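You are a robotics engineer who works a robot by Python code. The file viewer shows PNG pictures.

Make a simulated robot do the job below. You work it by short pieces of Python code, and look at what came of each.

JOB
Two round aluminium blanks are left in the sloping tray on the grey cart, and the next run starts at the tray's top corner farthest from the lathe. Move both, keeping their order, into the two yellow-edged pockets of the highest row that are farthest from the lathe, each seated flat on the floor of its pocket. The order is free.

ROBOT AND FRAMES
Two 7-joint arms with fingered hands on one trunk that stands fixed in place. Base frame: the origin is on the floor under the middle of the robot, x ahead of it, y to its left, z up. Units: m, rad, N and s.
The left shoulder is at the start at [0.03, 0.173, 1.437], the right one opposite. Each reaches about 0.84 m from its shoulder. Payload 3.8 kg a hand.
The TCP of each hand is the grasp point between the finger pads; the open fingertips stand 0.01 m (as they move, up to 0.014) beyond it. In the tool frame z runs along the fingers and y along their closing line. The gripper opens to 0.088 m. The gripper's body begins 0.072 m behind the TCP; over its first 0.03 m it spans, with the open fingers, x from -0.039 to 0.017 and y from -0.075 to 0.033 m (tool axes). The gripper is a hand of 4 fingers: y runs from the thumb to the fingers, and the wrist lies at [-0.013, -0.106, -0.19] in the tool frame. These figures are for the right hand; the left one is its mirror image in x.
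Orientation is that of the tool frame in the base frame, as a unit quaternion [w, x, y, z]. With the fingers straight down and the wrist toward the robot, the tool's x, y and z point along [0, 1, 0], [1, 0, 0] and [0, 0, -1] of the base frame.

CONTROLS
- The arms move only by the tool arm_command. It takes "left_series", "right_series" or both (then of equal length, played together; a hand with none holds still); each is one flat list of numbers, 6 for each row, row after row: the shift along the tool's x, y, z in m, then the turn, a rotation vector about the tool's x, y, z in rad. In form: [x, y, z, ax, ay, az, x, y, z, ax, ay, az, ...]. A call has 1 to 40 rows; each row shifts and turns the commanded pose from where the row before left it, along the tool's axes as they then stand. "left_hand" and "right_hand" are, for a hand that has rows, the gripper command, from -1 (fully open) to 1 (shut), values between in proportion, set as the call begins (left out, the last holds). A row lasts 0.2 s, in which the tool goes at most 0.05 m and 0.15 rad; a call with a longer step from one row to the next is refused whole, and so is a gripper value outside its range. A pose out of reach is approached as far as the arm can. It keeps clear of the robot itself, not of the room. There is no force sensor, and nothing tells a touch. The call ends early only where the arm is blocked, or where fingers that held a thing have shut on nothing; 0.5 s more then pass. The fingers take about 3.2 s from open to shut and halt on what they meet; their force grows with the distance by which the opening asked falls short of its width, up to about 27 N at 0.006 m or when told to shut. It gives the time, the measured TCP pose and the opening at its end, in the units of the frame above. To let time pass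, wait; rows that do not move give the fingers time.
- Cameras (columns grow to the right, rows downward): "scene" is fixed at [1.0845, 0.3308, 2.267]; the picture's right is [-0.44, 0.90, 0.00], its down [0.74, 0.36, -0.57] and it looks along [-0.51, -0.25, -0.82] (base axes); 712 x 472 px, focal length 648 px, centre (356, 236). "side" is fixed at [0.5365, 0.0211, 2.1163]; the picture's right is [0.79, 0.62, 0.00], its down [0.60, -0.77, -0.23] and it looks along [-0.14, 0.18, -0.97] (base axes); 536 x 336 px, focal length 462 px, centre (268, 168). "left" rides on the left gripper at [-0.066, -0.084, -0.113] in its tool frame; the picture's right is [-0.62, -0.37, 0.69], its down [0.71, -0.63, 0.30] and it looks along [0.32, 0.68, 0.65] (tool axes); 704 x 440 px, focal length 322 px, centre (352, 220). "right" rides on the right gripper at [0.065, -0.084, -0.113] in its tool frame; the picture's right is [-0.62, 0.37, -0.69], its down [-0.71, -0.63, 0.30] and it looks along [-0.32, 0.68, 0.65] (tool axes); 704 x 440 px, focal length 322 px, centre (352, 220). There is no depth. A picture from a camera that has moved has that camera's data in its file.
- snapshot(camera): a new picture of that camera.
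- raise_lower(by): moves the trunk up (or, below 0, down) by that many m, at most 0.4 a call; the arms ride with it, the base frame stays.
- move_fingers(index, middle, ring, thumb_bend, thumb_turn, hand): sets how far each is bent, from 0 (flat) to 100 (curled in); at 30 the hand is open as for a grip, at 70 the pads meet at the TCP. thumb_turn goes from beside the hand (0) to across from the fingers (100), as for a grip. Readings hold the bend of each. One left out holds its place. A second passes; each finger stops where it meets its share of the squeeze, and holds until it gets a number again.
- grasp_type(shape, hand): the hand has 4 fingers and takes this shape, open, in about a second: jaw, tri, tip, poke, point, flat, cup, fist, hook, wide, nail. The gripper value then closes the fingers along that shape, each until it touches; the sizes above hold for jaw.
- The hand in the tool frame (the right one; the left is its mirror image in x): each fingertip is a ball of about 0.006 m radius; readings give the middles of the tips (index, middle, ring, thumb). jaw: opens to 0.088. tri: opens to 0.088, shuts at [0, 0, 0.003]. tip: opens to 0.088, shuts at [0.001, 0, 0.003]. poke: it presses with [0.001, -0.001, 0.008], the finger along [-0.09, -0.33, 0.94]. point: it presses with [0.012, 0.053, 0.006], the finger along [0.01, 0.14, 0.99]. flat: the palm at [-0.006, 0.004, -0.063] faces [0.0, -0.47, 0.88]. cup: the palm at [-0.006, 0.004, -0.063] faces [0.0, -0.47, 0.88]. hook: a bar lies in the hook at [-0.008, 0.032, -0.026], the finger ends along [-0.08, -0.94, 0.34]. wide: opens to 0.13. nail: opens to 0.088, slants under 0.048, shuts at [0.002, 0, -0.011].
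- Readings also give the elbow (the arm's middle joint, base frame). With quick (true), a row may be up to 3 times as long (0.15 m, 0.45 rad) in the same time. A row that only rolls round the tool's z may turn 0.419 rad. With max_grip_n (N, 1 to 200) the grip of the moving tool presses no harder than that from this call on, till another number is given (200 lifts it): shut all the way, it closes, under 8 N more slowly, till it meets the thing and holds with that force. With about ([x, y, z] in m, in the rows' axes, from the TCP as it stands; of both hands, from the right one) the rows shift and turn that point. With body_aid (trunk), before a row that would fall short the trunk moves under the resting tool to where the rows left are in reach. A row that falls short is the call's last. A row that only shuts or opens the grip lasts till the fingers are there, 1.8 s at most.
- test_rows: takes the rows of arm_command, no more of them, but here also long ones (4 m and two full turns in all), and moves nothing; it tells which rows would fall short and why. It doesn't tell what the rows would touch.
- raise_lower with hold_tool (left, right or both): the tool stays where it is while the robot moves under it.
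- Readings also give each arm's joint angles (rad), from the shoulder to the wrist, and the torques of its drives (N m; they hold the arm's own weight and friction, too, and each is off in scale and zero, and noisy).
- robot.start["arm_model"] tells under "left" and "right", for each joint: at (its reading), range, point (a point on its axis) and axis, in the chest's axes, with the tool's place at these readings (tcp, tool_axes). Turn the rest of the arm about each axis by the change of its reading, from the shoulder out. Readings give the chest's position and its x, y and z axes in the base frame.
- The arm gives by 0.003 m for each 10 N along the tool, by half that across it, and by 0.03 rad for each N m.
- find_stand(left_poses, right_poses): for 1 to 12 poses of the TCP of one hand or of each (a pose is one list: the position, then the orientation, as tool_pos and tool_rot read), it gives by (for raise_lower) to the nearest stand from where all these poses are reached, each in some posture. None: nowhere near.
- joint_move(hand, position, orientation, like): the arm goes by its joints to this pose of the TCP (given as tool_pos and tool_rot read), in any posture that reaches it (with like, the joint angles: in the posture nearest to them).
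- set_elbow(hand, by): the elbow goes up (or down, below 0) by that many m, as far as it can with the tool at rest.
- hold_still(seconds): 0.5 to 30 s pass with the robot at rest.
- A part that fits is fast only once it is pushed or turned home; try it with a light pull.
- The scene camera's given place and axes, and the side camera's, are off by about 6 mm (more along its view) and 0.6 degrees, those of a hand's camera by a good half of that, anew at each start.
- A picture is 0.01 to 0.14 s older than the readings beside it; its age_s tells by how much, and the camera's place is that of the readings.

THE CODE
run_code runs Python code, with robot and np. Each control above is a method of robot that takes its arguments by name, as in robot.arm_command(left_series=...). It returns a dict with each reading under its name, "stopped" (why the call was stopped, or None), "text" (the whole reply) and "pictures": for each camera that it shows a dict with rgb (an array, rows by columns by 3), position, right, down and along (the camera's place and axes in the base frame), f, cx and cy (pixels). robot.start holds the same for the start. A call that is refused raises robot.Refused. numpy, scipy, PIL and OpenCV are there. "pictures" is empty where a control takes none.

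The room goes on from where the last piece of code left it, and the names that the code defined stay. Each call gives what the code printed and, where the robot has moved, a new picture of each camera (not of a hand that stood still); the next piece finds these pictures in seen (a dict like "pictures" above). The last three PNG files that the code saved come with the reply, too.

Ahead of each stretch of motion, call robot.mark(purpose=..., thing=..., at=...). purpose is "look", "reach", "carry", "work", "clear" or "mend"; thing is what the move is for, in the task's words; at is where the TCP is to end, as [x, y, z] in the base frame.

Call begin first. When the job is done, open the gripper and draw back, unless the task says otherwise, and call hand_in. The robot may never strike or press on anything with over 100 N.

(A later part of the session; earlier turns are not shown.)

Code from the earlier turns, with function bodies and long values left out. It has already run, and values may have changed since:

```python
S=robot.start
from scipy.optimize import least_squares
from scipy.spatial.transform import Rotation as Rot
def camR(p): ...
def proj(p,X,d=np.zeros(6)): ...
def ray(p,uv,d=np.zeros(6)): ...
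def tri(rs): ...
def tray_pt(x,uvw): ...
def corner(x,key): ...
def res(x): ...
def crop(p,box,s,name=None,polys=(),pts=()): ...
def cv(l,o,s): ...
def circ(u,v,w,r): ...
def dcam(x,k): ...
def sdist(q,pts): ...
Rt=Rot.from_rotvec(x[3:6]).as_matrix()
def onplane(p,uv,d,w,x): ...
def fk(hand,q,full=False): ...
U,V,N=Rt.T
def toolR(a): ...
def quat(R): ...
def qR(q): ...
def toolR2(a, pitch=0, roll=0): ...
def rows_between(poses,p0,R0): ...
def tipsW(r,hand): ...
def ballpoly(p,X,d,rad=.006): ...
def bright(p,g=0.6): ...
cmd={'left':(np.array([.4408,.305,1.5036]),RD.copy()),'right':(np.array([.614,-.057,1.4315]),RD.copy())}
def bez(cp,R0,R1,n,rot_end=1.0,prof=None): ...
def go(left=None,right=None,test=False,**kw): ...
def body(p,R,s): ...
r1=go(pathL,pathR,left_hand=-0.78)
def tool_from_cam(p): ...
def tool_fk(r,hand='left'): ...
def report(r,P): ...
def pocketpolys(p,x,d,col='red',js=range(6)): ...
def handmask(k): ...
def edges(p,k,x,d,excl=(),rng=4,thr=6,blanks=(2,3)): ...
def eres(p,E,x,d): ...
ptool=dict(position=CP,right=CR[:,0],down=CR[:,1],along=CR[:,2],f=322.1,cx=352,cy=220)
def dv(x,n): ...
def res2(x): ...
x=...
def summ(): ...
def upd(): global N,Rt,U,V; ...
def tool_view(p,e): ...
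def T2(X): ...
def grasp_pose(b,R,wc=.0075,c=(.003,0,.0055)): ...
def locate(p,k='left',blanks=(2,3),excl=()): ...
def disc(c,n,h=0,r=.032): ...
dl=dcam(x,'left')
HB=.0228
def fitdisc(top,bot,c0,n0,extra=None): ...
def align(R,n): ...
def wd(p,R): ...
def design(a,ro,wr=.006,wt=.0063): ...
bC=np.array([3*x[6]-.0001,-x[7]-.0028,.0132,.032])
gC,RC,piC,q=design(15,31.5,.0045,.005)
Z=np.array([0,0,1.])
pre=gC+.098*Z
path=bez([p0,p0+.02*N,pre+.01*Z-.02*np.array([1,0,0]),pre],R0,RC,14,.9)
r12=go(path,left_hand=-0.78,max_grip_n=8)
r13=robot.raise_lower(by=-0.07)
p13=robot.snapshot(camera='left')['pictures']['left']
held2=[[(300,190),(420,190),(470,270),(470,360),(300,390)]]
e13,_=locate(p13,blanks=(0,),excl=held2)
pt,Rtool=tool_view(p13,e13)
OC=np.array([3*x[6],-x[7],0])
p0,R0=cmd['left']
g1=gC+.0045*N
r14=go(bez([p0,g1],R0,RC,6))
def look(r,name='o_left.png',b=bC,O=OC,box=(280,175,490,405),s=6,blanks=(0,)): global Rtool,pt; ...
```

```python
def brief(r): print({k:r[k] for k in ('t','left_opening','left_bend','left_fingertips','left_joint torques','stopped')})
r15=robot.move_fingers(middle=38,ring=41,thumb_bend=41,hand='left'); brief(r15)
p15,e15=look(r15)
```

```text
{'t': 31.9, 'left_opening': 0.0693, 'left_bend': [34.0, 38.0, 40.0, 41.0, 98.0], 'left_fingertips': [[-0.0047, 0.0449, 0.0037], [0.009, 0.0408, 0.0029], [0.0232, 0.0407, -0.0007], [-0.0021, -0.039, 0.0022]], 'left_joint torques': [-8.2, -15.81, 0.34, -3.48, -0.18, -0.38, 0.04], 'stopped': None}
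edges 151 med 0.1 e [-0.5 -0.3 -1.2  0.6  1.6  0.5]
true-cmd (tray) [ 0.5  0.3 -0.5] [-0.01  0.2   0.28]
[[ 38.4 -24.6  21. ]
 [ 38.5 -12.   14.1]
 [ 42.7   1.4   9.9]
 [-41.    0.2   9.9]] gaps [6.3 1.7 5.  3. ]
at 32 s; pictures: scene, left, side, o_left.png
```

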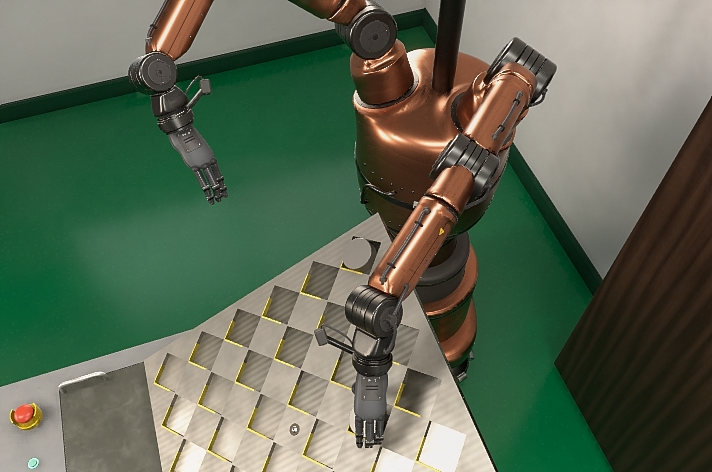

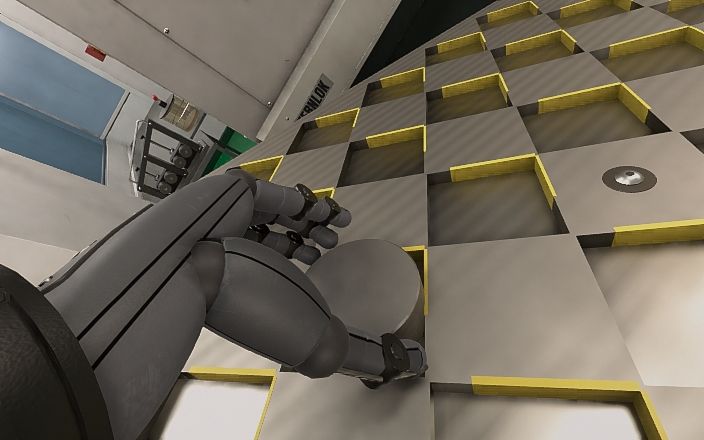

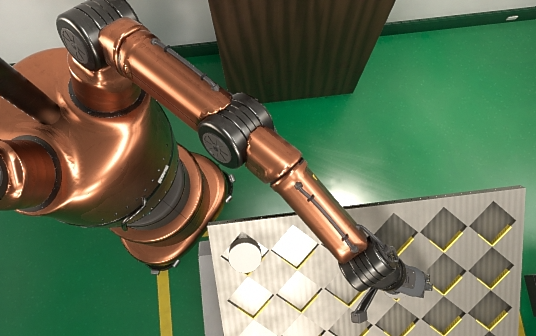

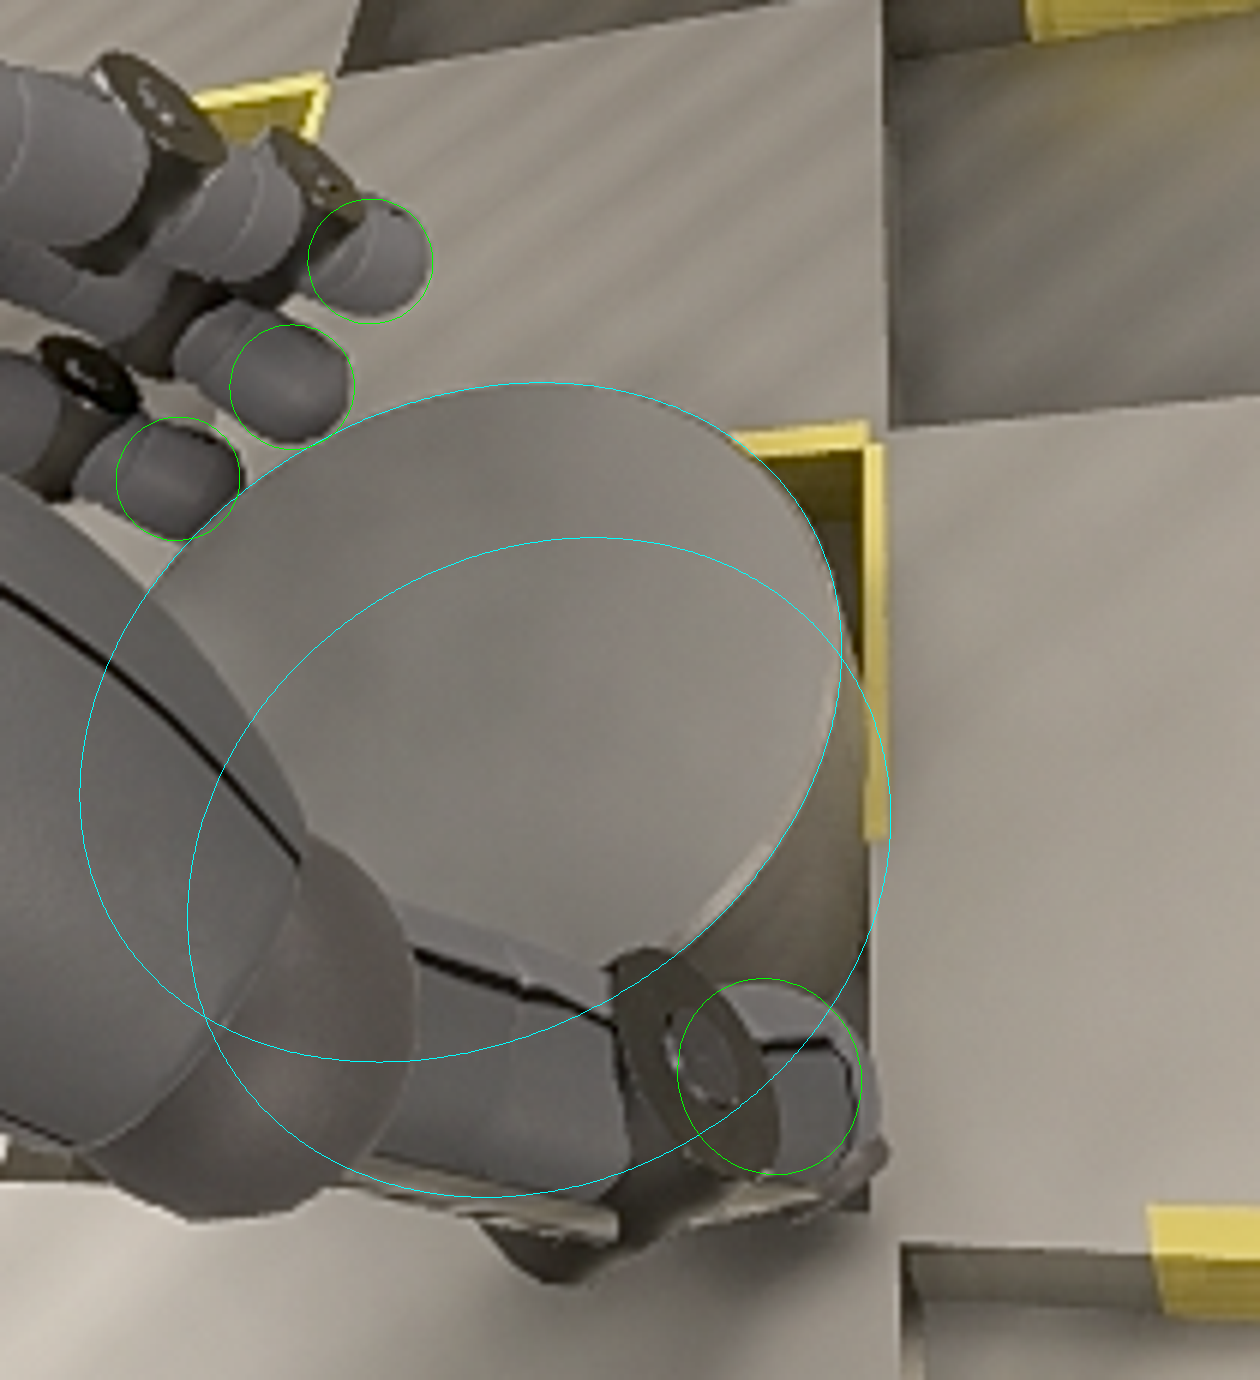

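```python
p0,R0=cmd['left']; d_=-.0052*N-.0006*U-.0006*V
r16=go([(p0+d_*s,R0) for s in (.35,.75,1)]);
p16,e16=look(r16,'a.png')
tp=T2(pt+np.array(r16['left_fingertips'])@Rtool.T)
if r16['stopped'] is None and tp[1,2]<.0102:
    r17=robot.move_fingers(middle=52,ring=55,thumb_bend=56,hand='left'); brief(r17)
    p17,e17=look(r17,'b.png')
```

```text
t: 33.0
left_tool_pos: [0.7461, 0.1644, 1.1659]
left_tool_rot: [0.022, 0.514, 0.857, -0.021]
left_opening: 0.068
left_shape: fingers
left_bend: [34.0, 38.0, 40.0, 42.0, 98.0]
left_fingertips: [[-0.0047, 0.0449, 0.0037], [0.009, 0.0408, 0.0029], [0.0229, 0.0393, 0.0003], [-0.0021, -0.038, 0.0026]]
left_joint angles: [-0.061, 1.326, -0.035, 0.583, -0.81, 0.77, 0.932]
left_joint torques: [-7.28, -13.7, 0.5, -2.89, -0.05, 0.0, -0.08]
left_elbow: [0.3507, 0.1698, 1.415]
right_tool_pos: [0.4998, -0.2785, 1.3105]
right_tool_rot: [0.002, 0.244, 0.97, 0.0]
right_opening: 0.0875
right_shape: jaw
right_bend: [30.0, 30.0, 30.0, 30.0, 97.0]
right_fingertips: [[0.0052, 0.0484, 0.0018], [-0.0082, 0.0501, 0.0024], [-0.0228, 0.0497, -0.0002], [-0.0005, -0.0501, 0.0011]]
right_joint angles: [0.71, 0.476, 0.538, 1.538, 0.068, 0.956, -1.417]
right_joint torques: [-4.35, -12.78, 4.56, -3.27, 0.6, -0.02, 0.03]
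right_elbow: [0.177, -0.3617, 1.591]
left joints allow a turn about the tool's z of: [0.873, -0.175]
trunk travel left (down, up): [-0.374, 0.216]
chest position: [-0.0003, -0.0007, 1.3665]
chest axes: [[1.0, 0.0, -0.0003], [0.0, 1.0, 0.0001], [0.0003, -0.0001, 1.0]]
stopped None cmd [0.7454 0.1644 1.1672] [ 0.023  0.512  0.859 -0.021]
edges 151 med 0.09 e [-1.4 -0.5 -1.   1.8  0.7  0.3]
true-cmd (tray) [-0.5  0.6  0.9] [0.03 0.19 0.26]
[[ 36.8 -24.8  17.2]
 [ 36.9 -12.3  10.3]
 [ 39.6   0.7   5.1]
 [-41.7  -0.6   5.9]] gaps [5.  0.2 1.9 3.6]
at 33 s; pictures: scene, left, side, a.png
```

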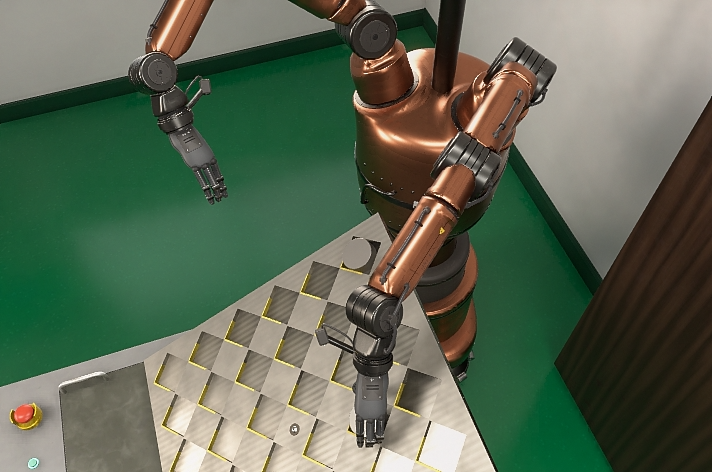

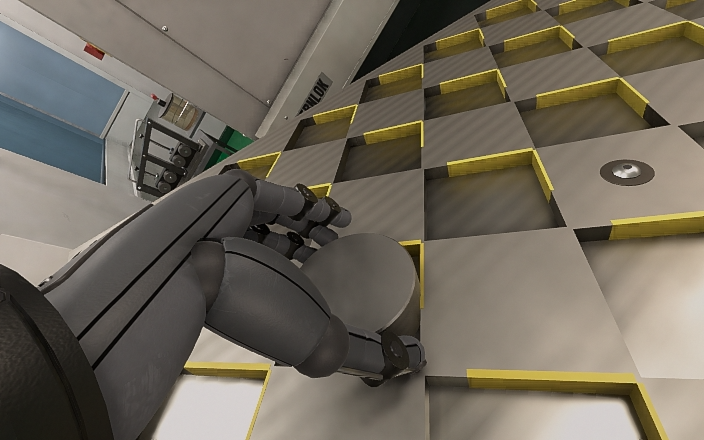

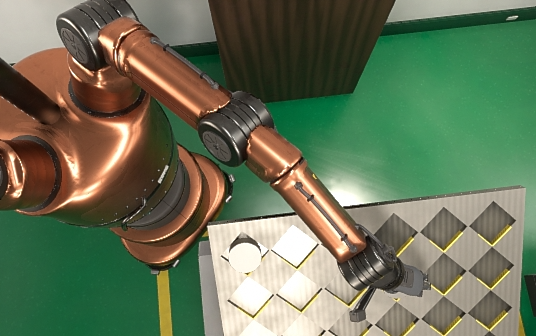

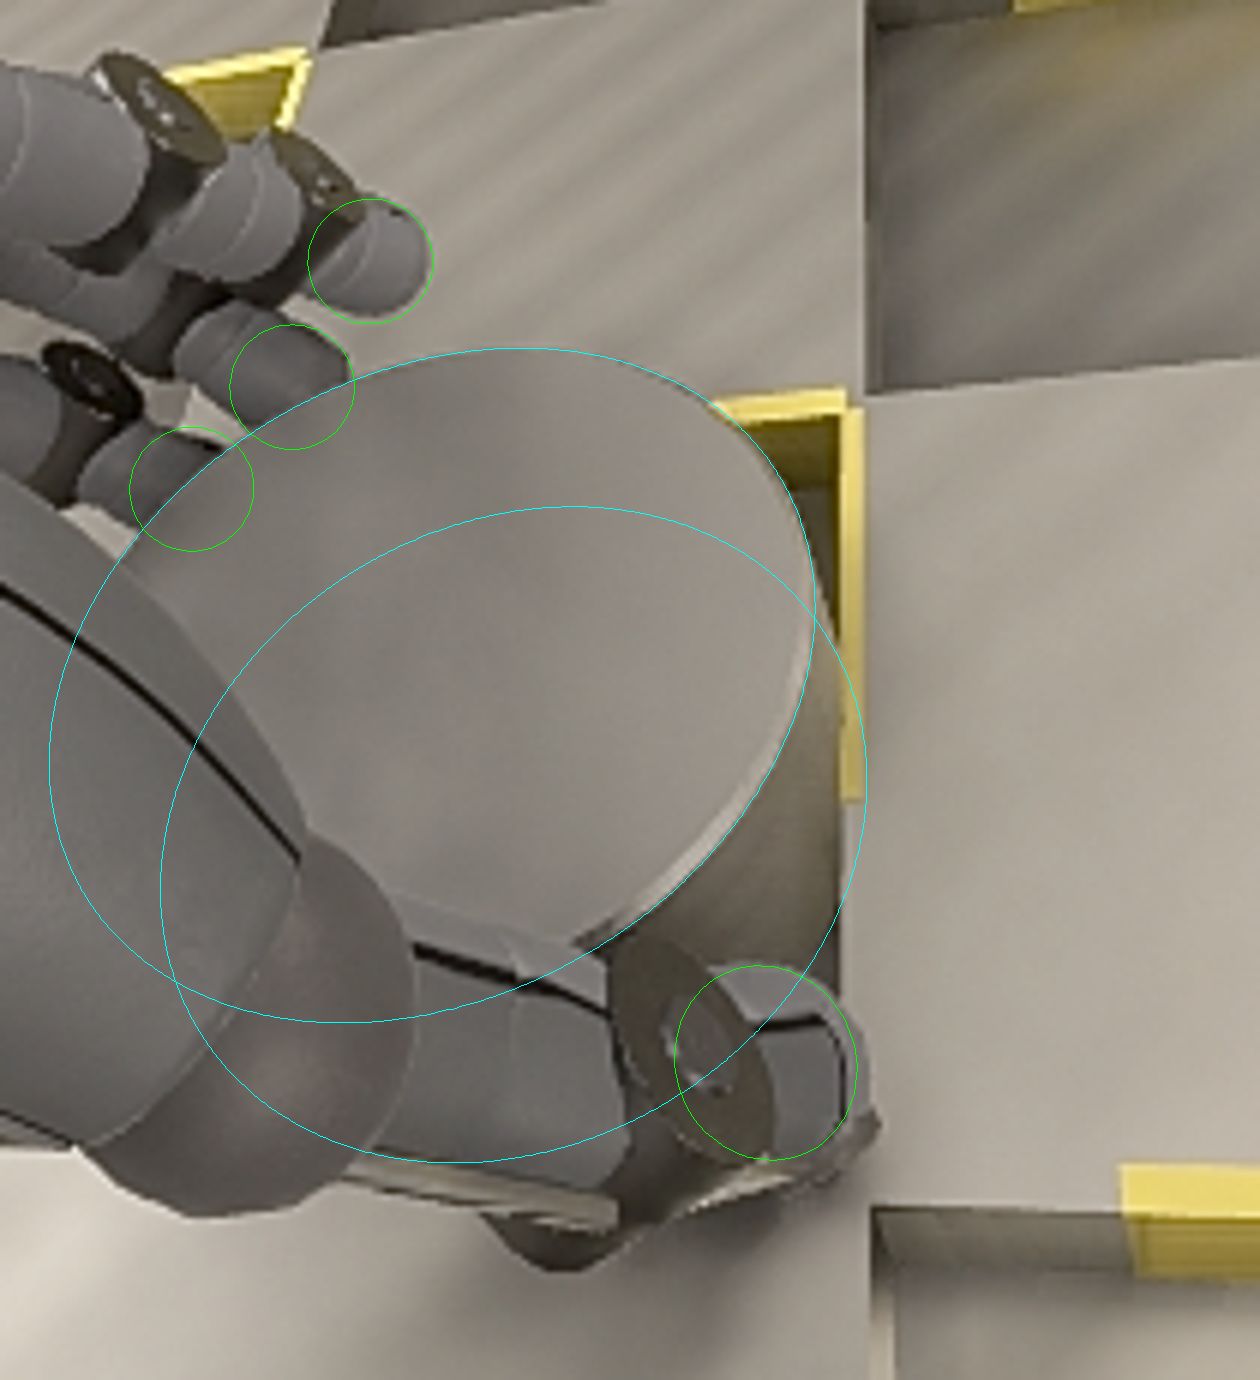

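```python
r17=robot.move_fingers(middle=52,ring=55,thumb_bend=56,hand='left'); brief(r17)
p17,e17=look(r17,'b.png')
```

```text
{'t': 34.0, 'left_opening': 0.0637, 'left_bend': [34.0, 41.0, 45.0, 44.0, 98.0], 'left_fingertips': [[-0.0047, 0.0449, 0.0037], [0.0114, 0.038, 0.0035], [0.0252, 0.0331, 0.0001], [-0.0032, -0.0344, 0.0027]], 'left_joint torques': [-8.45, -14.83, 0.49, -2.83, -0.03, -0.19, 0.13], 'stopped': None}
edges 144 med 0.09 e [-0.9 -1.5  0.1  1.4  0.2 -0.3]
true-cmd (tray) [ 0.2  0.4 -0.4] [-0.01  0.28  0.4 ]
[[ 37.6 -25.1  15.9]
 [ 35.7 -10.2   6.9]
 [ 35.1   4.    2.1]
 [-37.8  -2.6   5.4]] gaps [ 5.8 -1.4 -2.1 -0.3]
at 34 s; pictures: scene, left, side, b.png
```

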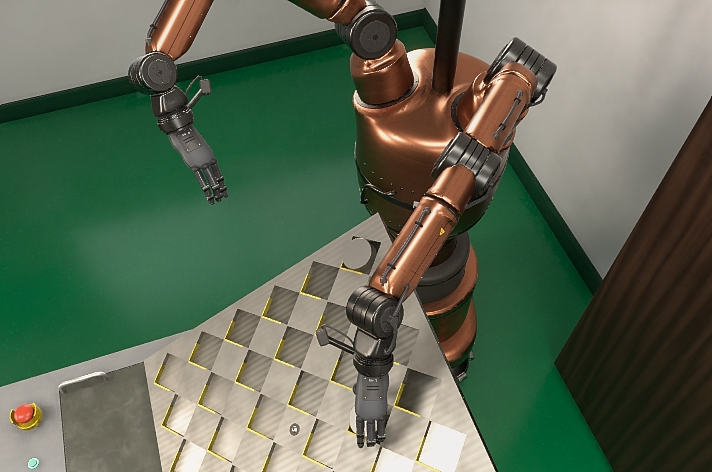

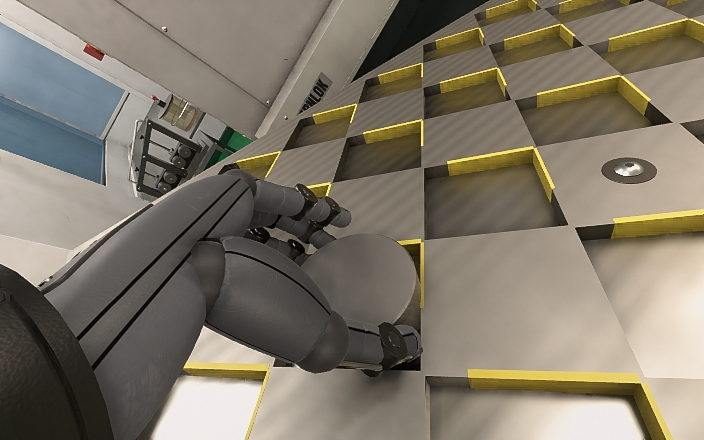

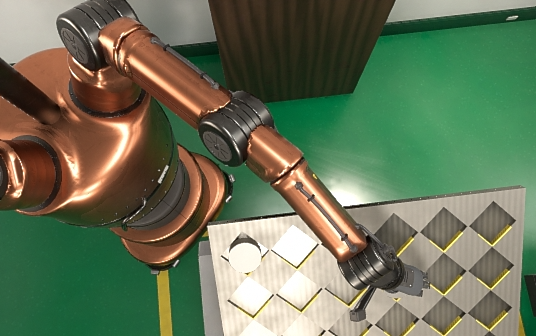

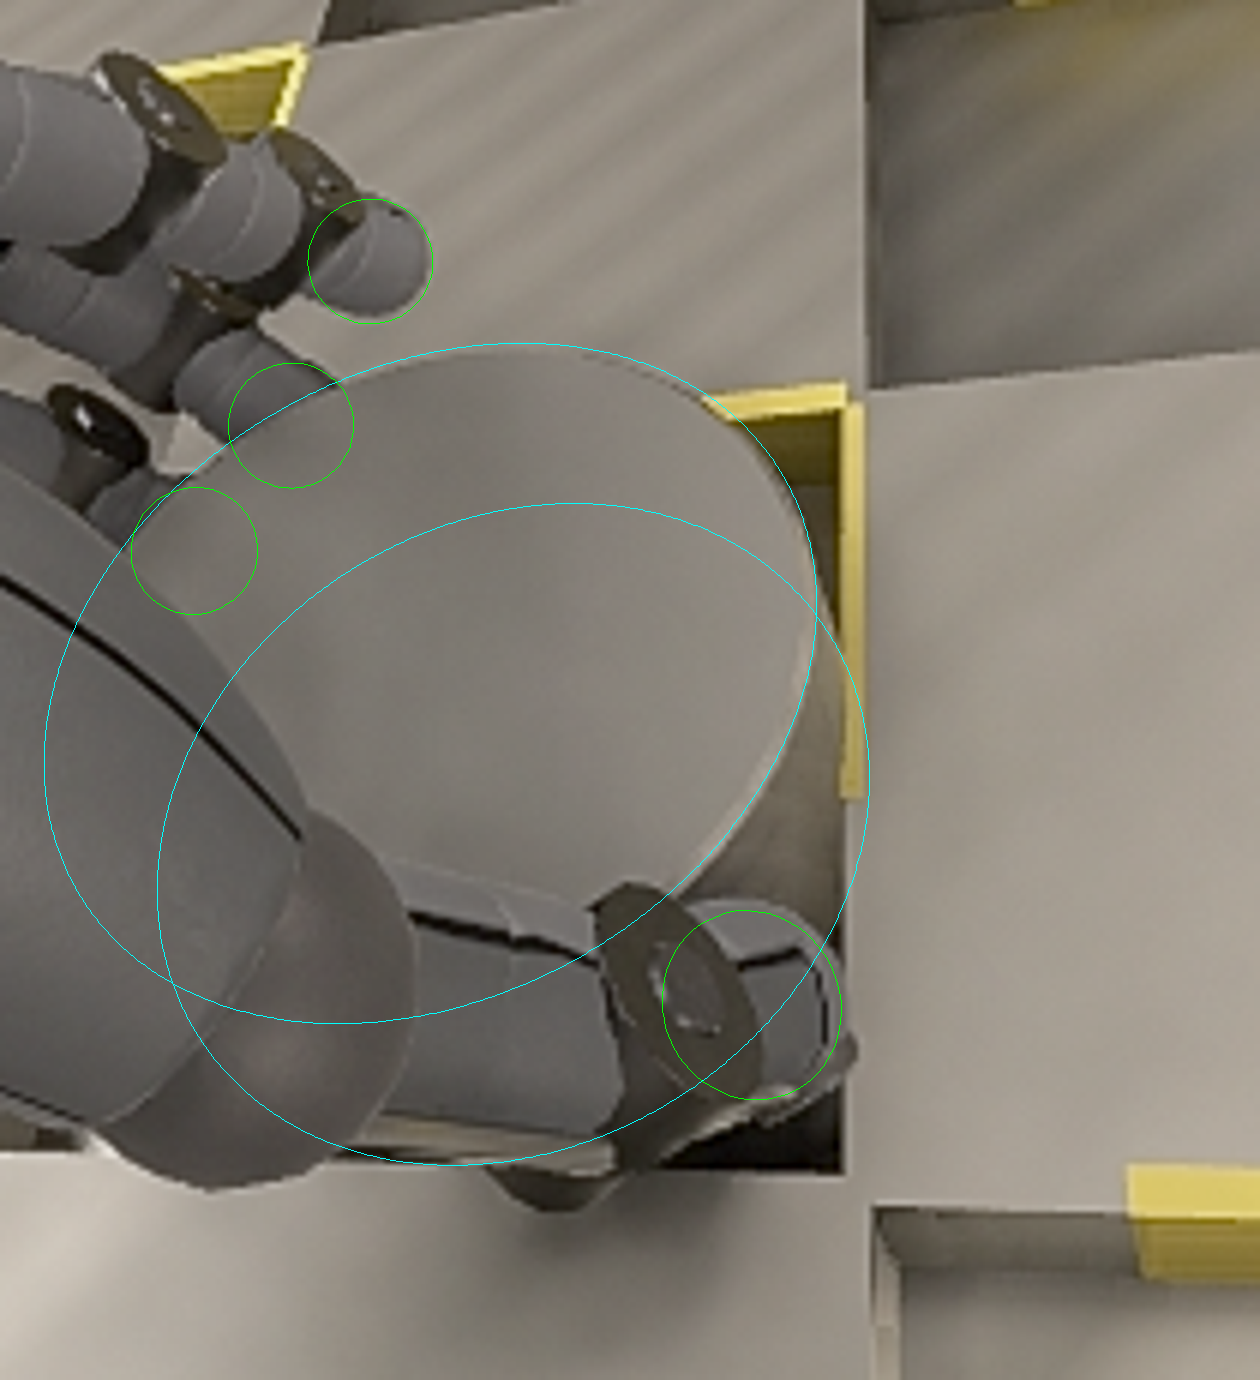

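```python
cC=(tray_pt(x,bC[:3])[0]-pt)@Rtool; nC=N@Rtool; print(cC,nC)
p0,R0=cmd['left']; d_=.007*N+.002*V
robot.mark(purpose="mend",thing="the aluminium blank that slipped into the second row",at=[float(v) for v in p0+d_])
r18=go([(p0+d_*s,R0) for s in (.15,.45,.8,1)])
def lookh(r,c,n,name='o_left.png',box=(280,205,470,395),s=8,O=OC):
    global pt,Rtool
    p=robot.snapshot(camera='left')['pictures']['left']
    e,_=locate(p,blanks=(0,),excl=held2); pt,Rtool=tool_view(p,e)
    print('true-cmd (tray)',np.round((pt-cmd['left'][0])@Rt*1000,1),'bottom if unmoved',np.round((T2(pt+Rtool@(c-HB*n))-O)*1000,1),'axis',np.round((Rtool@n)@Rt,3))
    crop(bright(p,.7),box,s,name,[(proj(ptool,disc(c,n,h),dl),'cyan') for h in (0,HB)])
    return p,e
p18,e18=lookh(r18,cC,nC)
```

```text
[ 0.0036725   0.00267615 -0.00478652] [-0.51305414  0.13299248 -0.84799083]
t: 35.2
left_tool_pos: [0.7472, 0.1636, 1.1699]
left_tool_rot: [0.022, 0.514, 0.857, -0.02]
left_opening: 0.0641
left_shape: fingers
left_bend: [34.0, 41.0, 46.0, 43.0, 98.0]
left_fingertips: [[-0.0047, 0.0449, 0.0037], [0.0114, 0.0364, 0.0029], [0.0252, 0.0331, 0.0001], [-0.0032, -0.0344, 0.0027]]
left_joint angles: [-0.065, 1.325, -0.033, 0.572, -0.805, 0.78, 0.923]
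left_joint torques: [-9.46, -16.91, 0.46, -3.77, -0.23, -0.64, 0.11]
left_elbow: [0.3486, 0.17, 1.4122]
right_tool_pos: [0.5001, -0.2785, 1.3104]
right_tool_rot: [0.002, 0.244, 0.97, 0.0]
right_opening: 0.0875
right_shape: jaw
right_bend: [30.0, 30.0, 30.0, 30.0, 97.0]
right_fingertips: [[0.0052, 0.0484, 0.0018], [-0.0082, 0.0501, 0.0024], [-0.0228, 0.0497, -0.0002], [-0.0005, -0.0501, 0.0011]]
right_joint angles: [0.71, 0.476, 0.538, 1.538, 0.068, 0.956, -1.417]
right_joint torques: [-4.2, -12.89, 4.59, -3.35, 0.61, -0.04, 0.02]
right_elbow: [0.177, -0.3617, 1.591]
left joints allow a turn about the tool's z of: [0.873, -0.175]
trunk travel left (down, up): [-0.374, 0.216]
chest position: [0.0003, 0.0004, 1.3673]
chest axes: [[1.0, 0.0, -0.0006], [0.0, 1.0, 0.0], [0.0006, 0.0, 1.0]]
stopped None cmd [0.7465 0.1632 1.1743] [ 0.023  0.512  0.859 -0.021]
edges 150 med 0.09 e [-1.2 -0.6 -1.4  3.   0.8 -0.2]
true-cmd (tray) [-0.3 -0.4 -1.2] bottom if unmoved [[-0.6 -1.7 -3.4]] axis [0.002 0.003 1.   ]
at 35 s; pictures: scene, left, side, o_left.png
```

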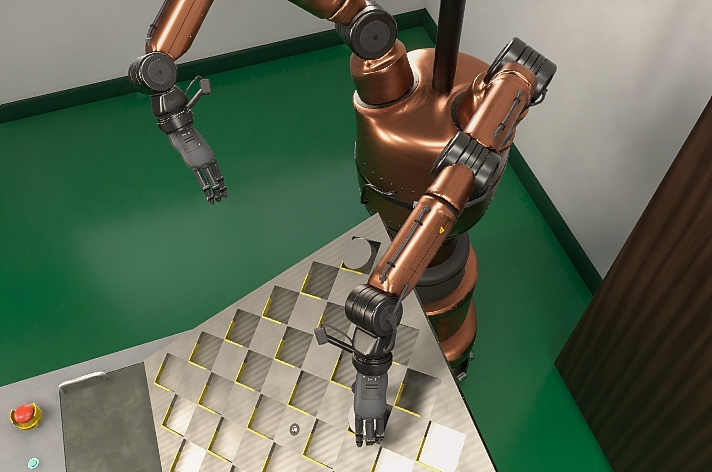

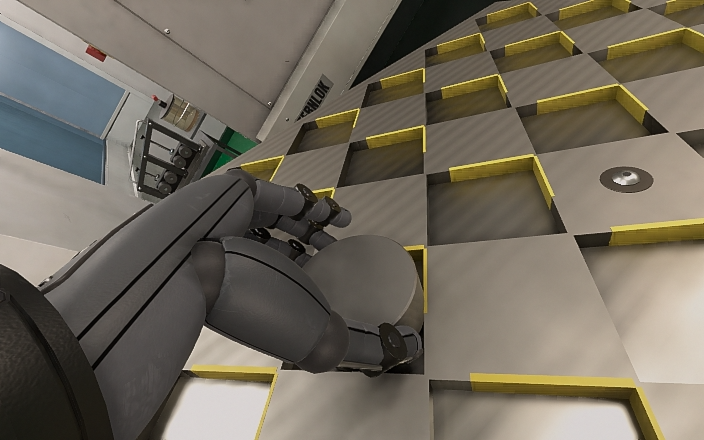

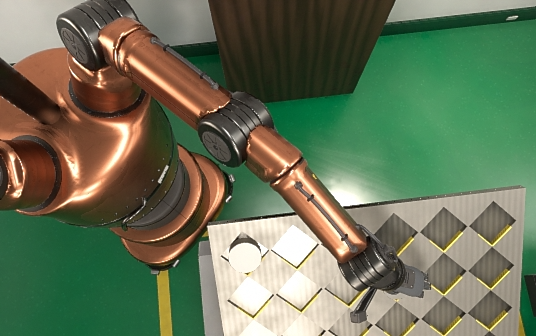

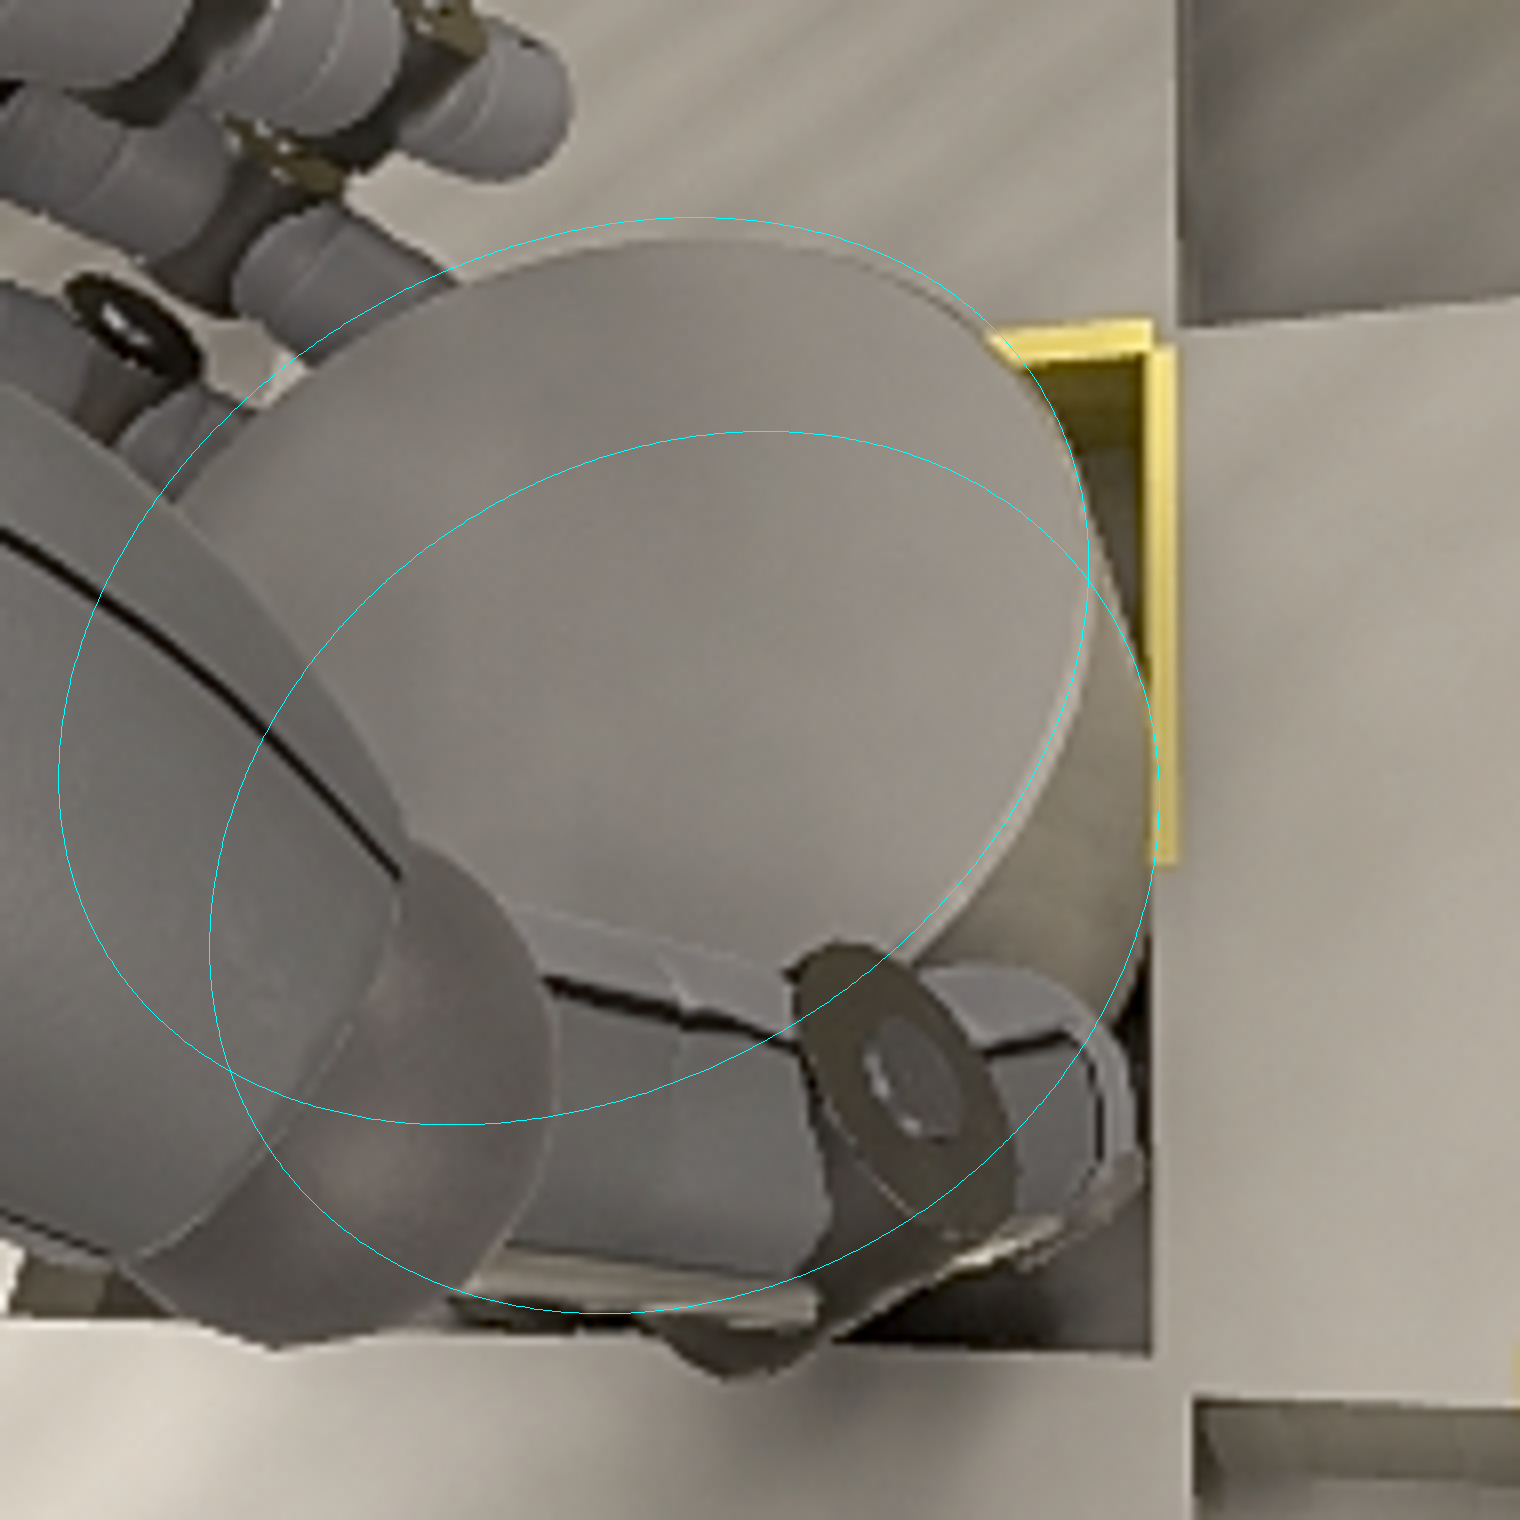

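```python
p0,R0=cmd['left']; up=p0+.016*N+.009*V+.0005*U
print(wd(up+.07*Z,R0))
robot.mark(purpose="carry",thing="the aluminium blank nearer the lathe",at=[float(v) for v in gC-2*x[6]*U+x[7]*V])
r19=go(bez([p0,p0+.009*N+.0005*V+.0008*U,up],R0,R0,6))
p19,e19=lookh(r19,cC,nC)
```

```text
0.6146803584424005
t: 36.6
left_tool_pos: [0.7479, 0.1639, 1.1922]
left_tool_rot: [0.022, 0.514, 0.857, -0.02]
left_opening: 0.0639
left_shape: fingers
left_bend: [34.0, 42.0, 46.0, 43.0, 98.0]
left_fingertips: [[-0.0047, 0.0449, 0.0037], [0.0114, 0.0364, 0.0029], [0.0252, 0.0331, 0.0001], [-0.0032, -0.0344, 0.0027]]
left_joint angles: [-0.073, 1.306, -0.023, 0.552, -0.792, 0.82, 0.894]
left_joint torques: [-8.3, -16.49, 0.55, -4.26, -0.22, -0.5, 0.02]
left_elbow: [0.349, 0.1705, 1.4207]
right_tool_pos: [0.5001, -0.2783, 1.3104]
right_tool_rot: [0.002, 0.244, 0.97, 0.0]
right_opening: 0.0875
right_shape: jaw
right_bend: [30.0, 30.0, 30.0, 30.0, 97.0]
right_fingertips: [[0.0052, 0.0484, 0.0018], [-0.0082, 0.0501, 0.0024], [-0.0228, 0.0497, -0.0002], [-0.0005, -0.0501, 0.0011]]
right_joint angles: [0.71, 0.476, 0.538, 1.538, 0.068, 0.956, -1.417]
right_joint torques: [-4.29, -12.83, 4.58, -3.35, 0.61, -0.05, 0.03]
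right_elbow: [0.177, -0.3617, 1.591]
left joints allow a turn about the tool's z of: [0.873, -0.175]
trunk travel left (down, up): [-0.374, 0.216]
chest position: [0.0002, 0.0004, 1.3673]
chest axes: [[1.0, 0.0, -0.0005], [0.0, 1.0, 0.0], [0.0005, 0.0, 1.0]]
stopped None cmd [0.7468 0.1637 1.1926] [ 0.023  0.512  0.859 -0.021]
edges 148 med 0.09 e [-0.4  0.2 -0.9  0.1  0.1  1.6]
true-cmd (tray) [-0.8 -0.6 -0.1] bottom if unmoved [[-0.7  7.1 13.7]] axis [0.001 0.002 1.   ]
at 37 s; pictures: scene, left, side, o_left.png
```

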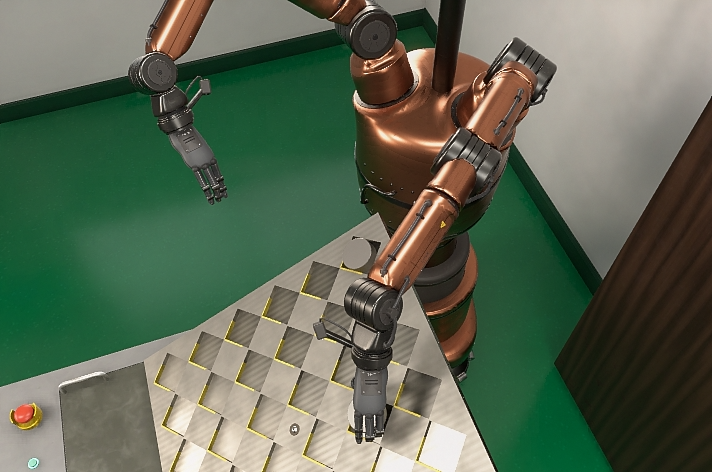

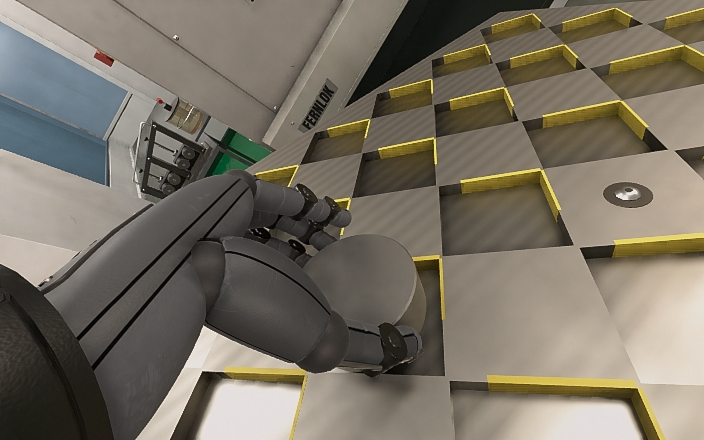

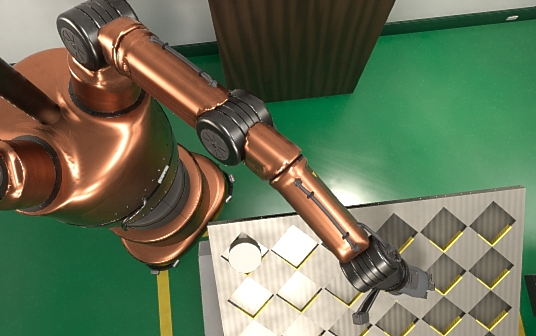

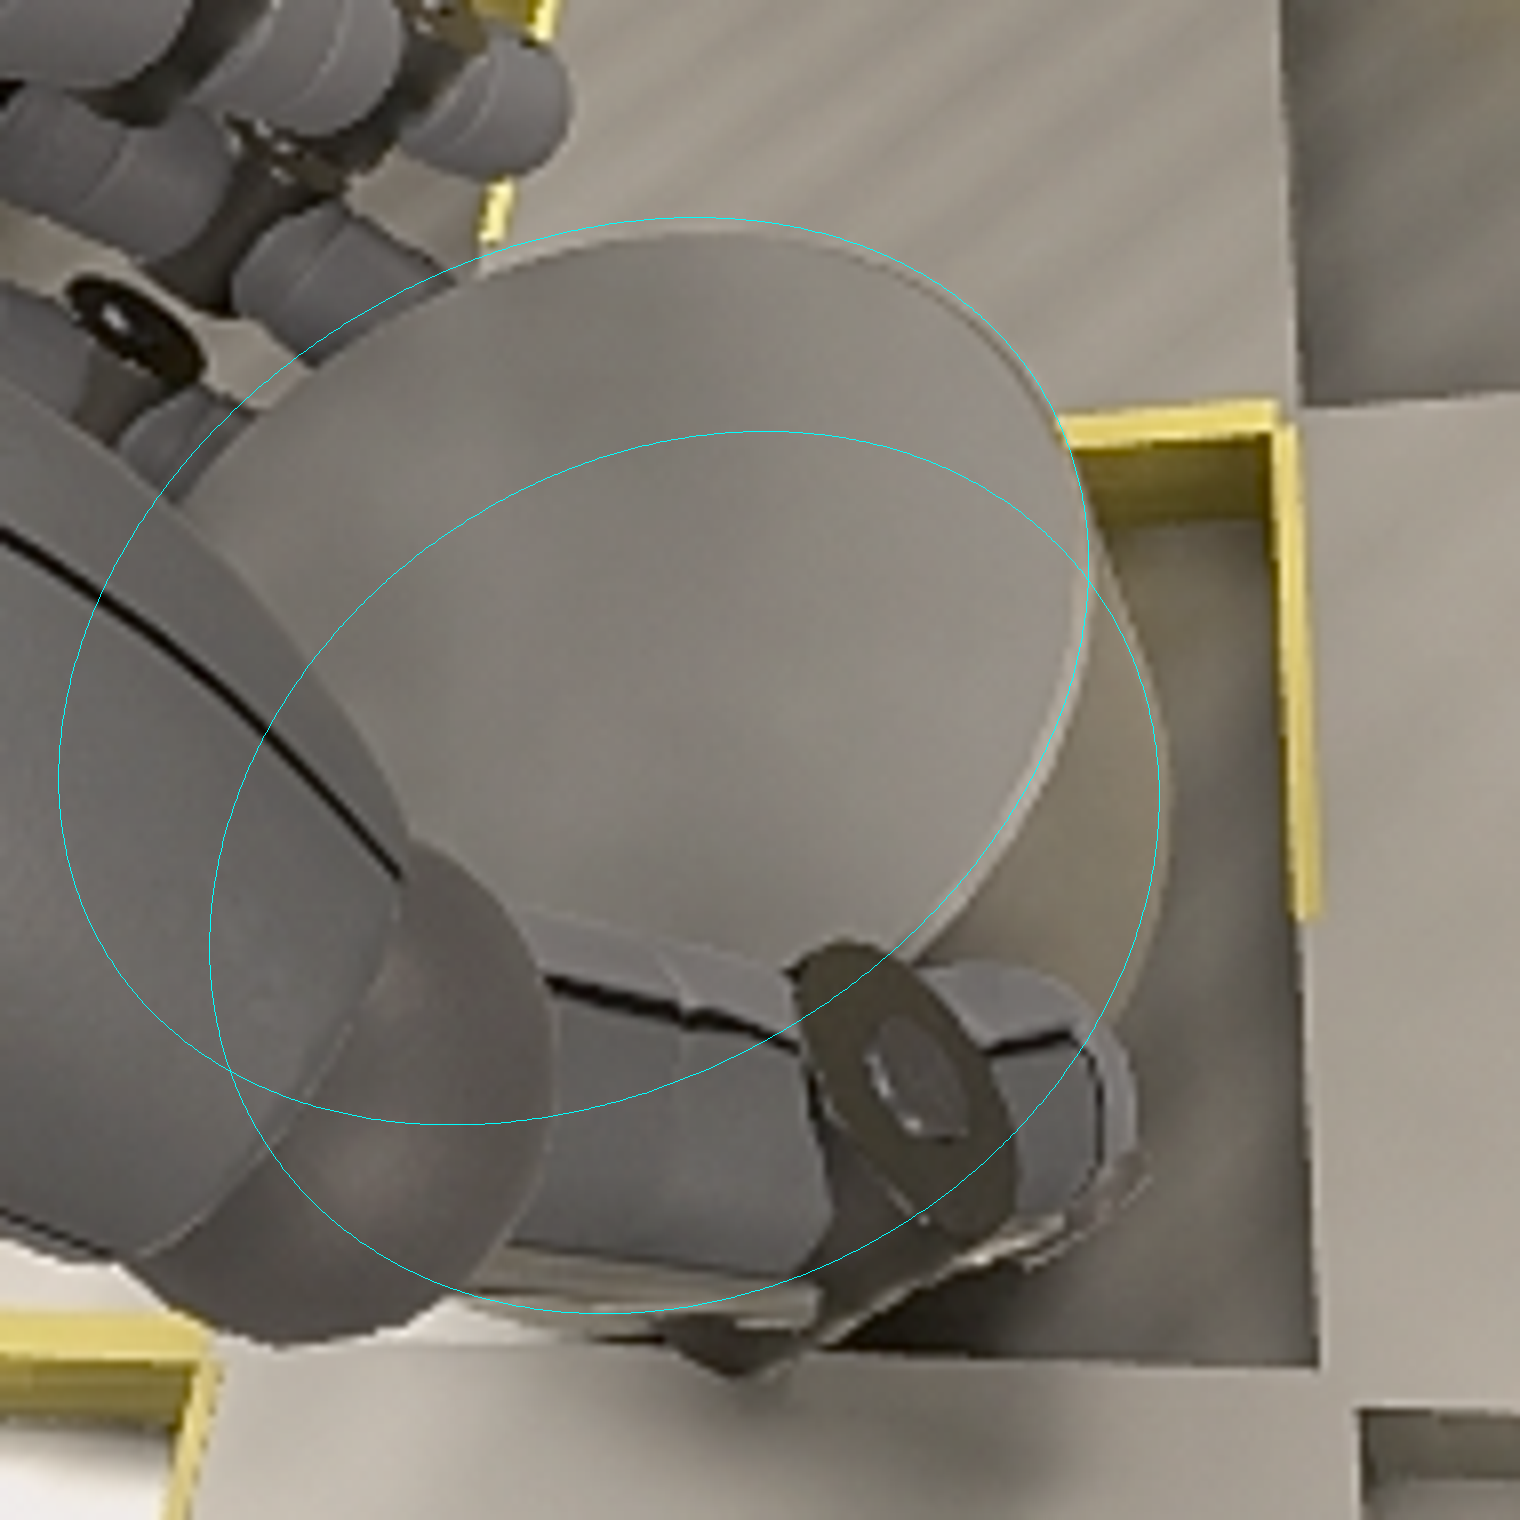

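```python
def fitdisc2(top,bot,c0,n0):
    a=np.cross([0,1,0],n0); a/=np.linalg.norm(a); b_=np.cross(n0,a)
    def un(b): n=n0+b[3]*a+b[4]*b_; return b[:3],n/np.linalg.norm(n)
    def rr(b):
        c,n=un(b); return np.r_[sdist(proj(ptool,disc(c,n),dl),top),sdist(proj(ptool,disc(c,n,HB),dl),bot),(c-c0)/.003*.3,b[3:]/.1*.3]
    g=least_squares(rr,np.r_[c0,0,0],x_scale=[.001]*3+[.03]*2,loss='soft_l1',f_scale=.4); c,n=un(g.x)
    print('c',np.round(c*1000,1),'n',np.round(n,3),'dtilt',np.degrees(g.x[3:]).round(1),'rms',np.std(g.fun).round(2),'sd',np.round(np.sqrt(np.diag(np.linalg.inv(g.jac.T@g.jac)))*.3*1000,1)); return c,n
top=cv([(175,500),(255,412),(320,362),(462,280),(580,243),(700,232),(830,250),(940,300),(1020,372),(1065,450),(1091,590),(1080,700),(1042,800),(985,890),(925,952)],(280,205),8)
bot=cv([(1150,670),(1167,750),(1170,830),(1157,915),(1125,1005)],(280,205),8)
c19,n19=fitdisc2(top,bot,cC,nC)
Rp=align(cmd['left'][1],n19); tilt=np.degrees(np.arccos((Rtool@n19)@N)); print('tilt',tilt)
O1=np.array([x[6],0,0])
hov1=tray_pt(x,O1+[0,0,.008])[0]-Rp@(c19-HB*n19)-(pt-cmd['left'][0])*.5
p0,R0=cmd['left']; D=hov1-p0
path=bez([p0,p0+.2*D+.008*N,hov1-.1*D+.016*N,hov1],R0,Rp,18,.9)
print(max(wd(p+.07*Z,R) for p,R in path),[float(round(T2(p+disc(c19,n19,HB)@R.T)[:,2].min(),4)) for p,R in path])
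t=robot.test_rows(left_series=rows_between(path,p0,R0))['text']; print(t)
assert 'every row is in reach' in t and tilt<5
robot.mark(purpose="carry",thing="the aluminium blank nearer the lathe",at=[float(v) for v in hov1-.0176*N])
r20=go(path)
p20,e20=lookh(r20,c19,n19,O=O1)
```

```text
c [ 4.3  1.2 -4.8] n [-0.491  0.123 -0.862] dtilt [-1.5 -0.6] rms 0.27 sd [0.2 0.3 0.5 6.5 5.8]
tilt 1.6849047059916866
0.6134008151132692 [0.0125, 0.0132, 0.0142, 0.0152, 0.0163, 0.0172, 0.0181, 0.0187, 0.019, 0.019, 0.0187, 0.018, 0.0168, 0.0153, 0.0133, 0.011, 0.009, 0.0081]
every row is in reach
left fingertips at the last pose, as now bent (base frame): [[0.594, 0.099, 1.225], [0.579, 0.11, 1.225], [0.569, 0.12, 1.227], [0.523, 0.064, 1.226]]
t: 40.5
left_tool_pos: [0.5518, 0.0826, 1.2291]
left_tool_rot: [0.007, 0.511, 0.859, -0.018]
left_opening: 0.0639
left_shape: fingers
left_bend: [34.0, 42.0, 46.0, 43.0, 98.0]
left_fingertips: [[-0.0047, 0.0449, 0.0037], [0.0114, 0.0364, 0.0029], [0.0252, 0.0331, 0.0001], [-0.0032, -0.0344, 0.0027]]
left_joint angles: [-0.595, 0.738, -0.387, 1.787, -1.121, 0.538, 1.716]
left_joint torques: [-6.2, -11.18, 0.04, -3.34, -0.26, 0.01, 0.04]
left_elbow: [0.2386, 0.1319, 1.6144]
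right_tool_pos: [0.5, -0.2784, 1.3104]
right_tool_rot: [0.002, 0.244, 0.97, 0.0]
right_opening: 0.0875
right_shape: jaw
right_bend: [30.0, 30.0, 30.0, 30.0, 97.0]
right_fingertips: [[0.0052, 0.0484, 0.0018], [-0.0082, 0.0501, 0.0024], [-0.0228, 0.0497, -0.0002], [-0.0005, -0.0501, 0.0011]]
right_joint angles: [0.71, 0.476, 0.538, 1.538, 0.068, 0.956, -1.417]
right_joint torques: [-4.2, -13.03, 4.61, -3.56, 0.6, -0.07, 0.01]
right_elbow: [0.177, -0.3617, 1.591]
left joints allow a turn about the tool's z of: [2.967, -1.92]
trunk travel left (down, up): [-0.374, 0.216]
chest position: [0.0001, 0.0004, 1.3673]
chest axes: [[1.0, 0.0, -0.0005], [0.0, 1.0, 0.0001], [0.0005, -0.0001, 1.0]]
stopped None cmd [0.5515 0.0829 1.2317] [ 0.008  0.512  0.859 -0.016]
edges 220 med 0.09 e [-0.5 -0.5 -0.7  2.5 -1.1 -1.4]
true-cmd (tray) [ 0.2 -0.7 -1. ] bottom if unmoved [[ 0.5 -0.3  7.1]] axis [ 0.003 -0.002  1.   ]
at 41 s; pictures: scene, left, side, o_left.png
```

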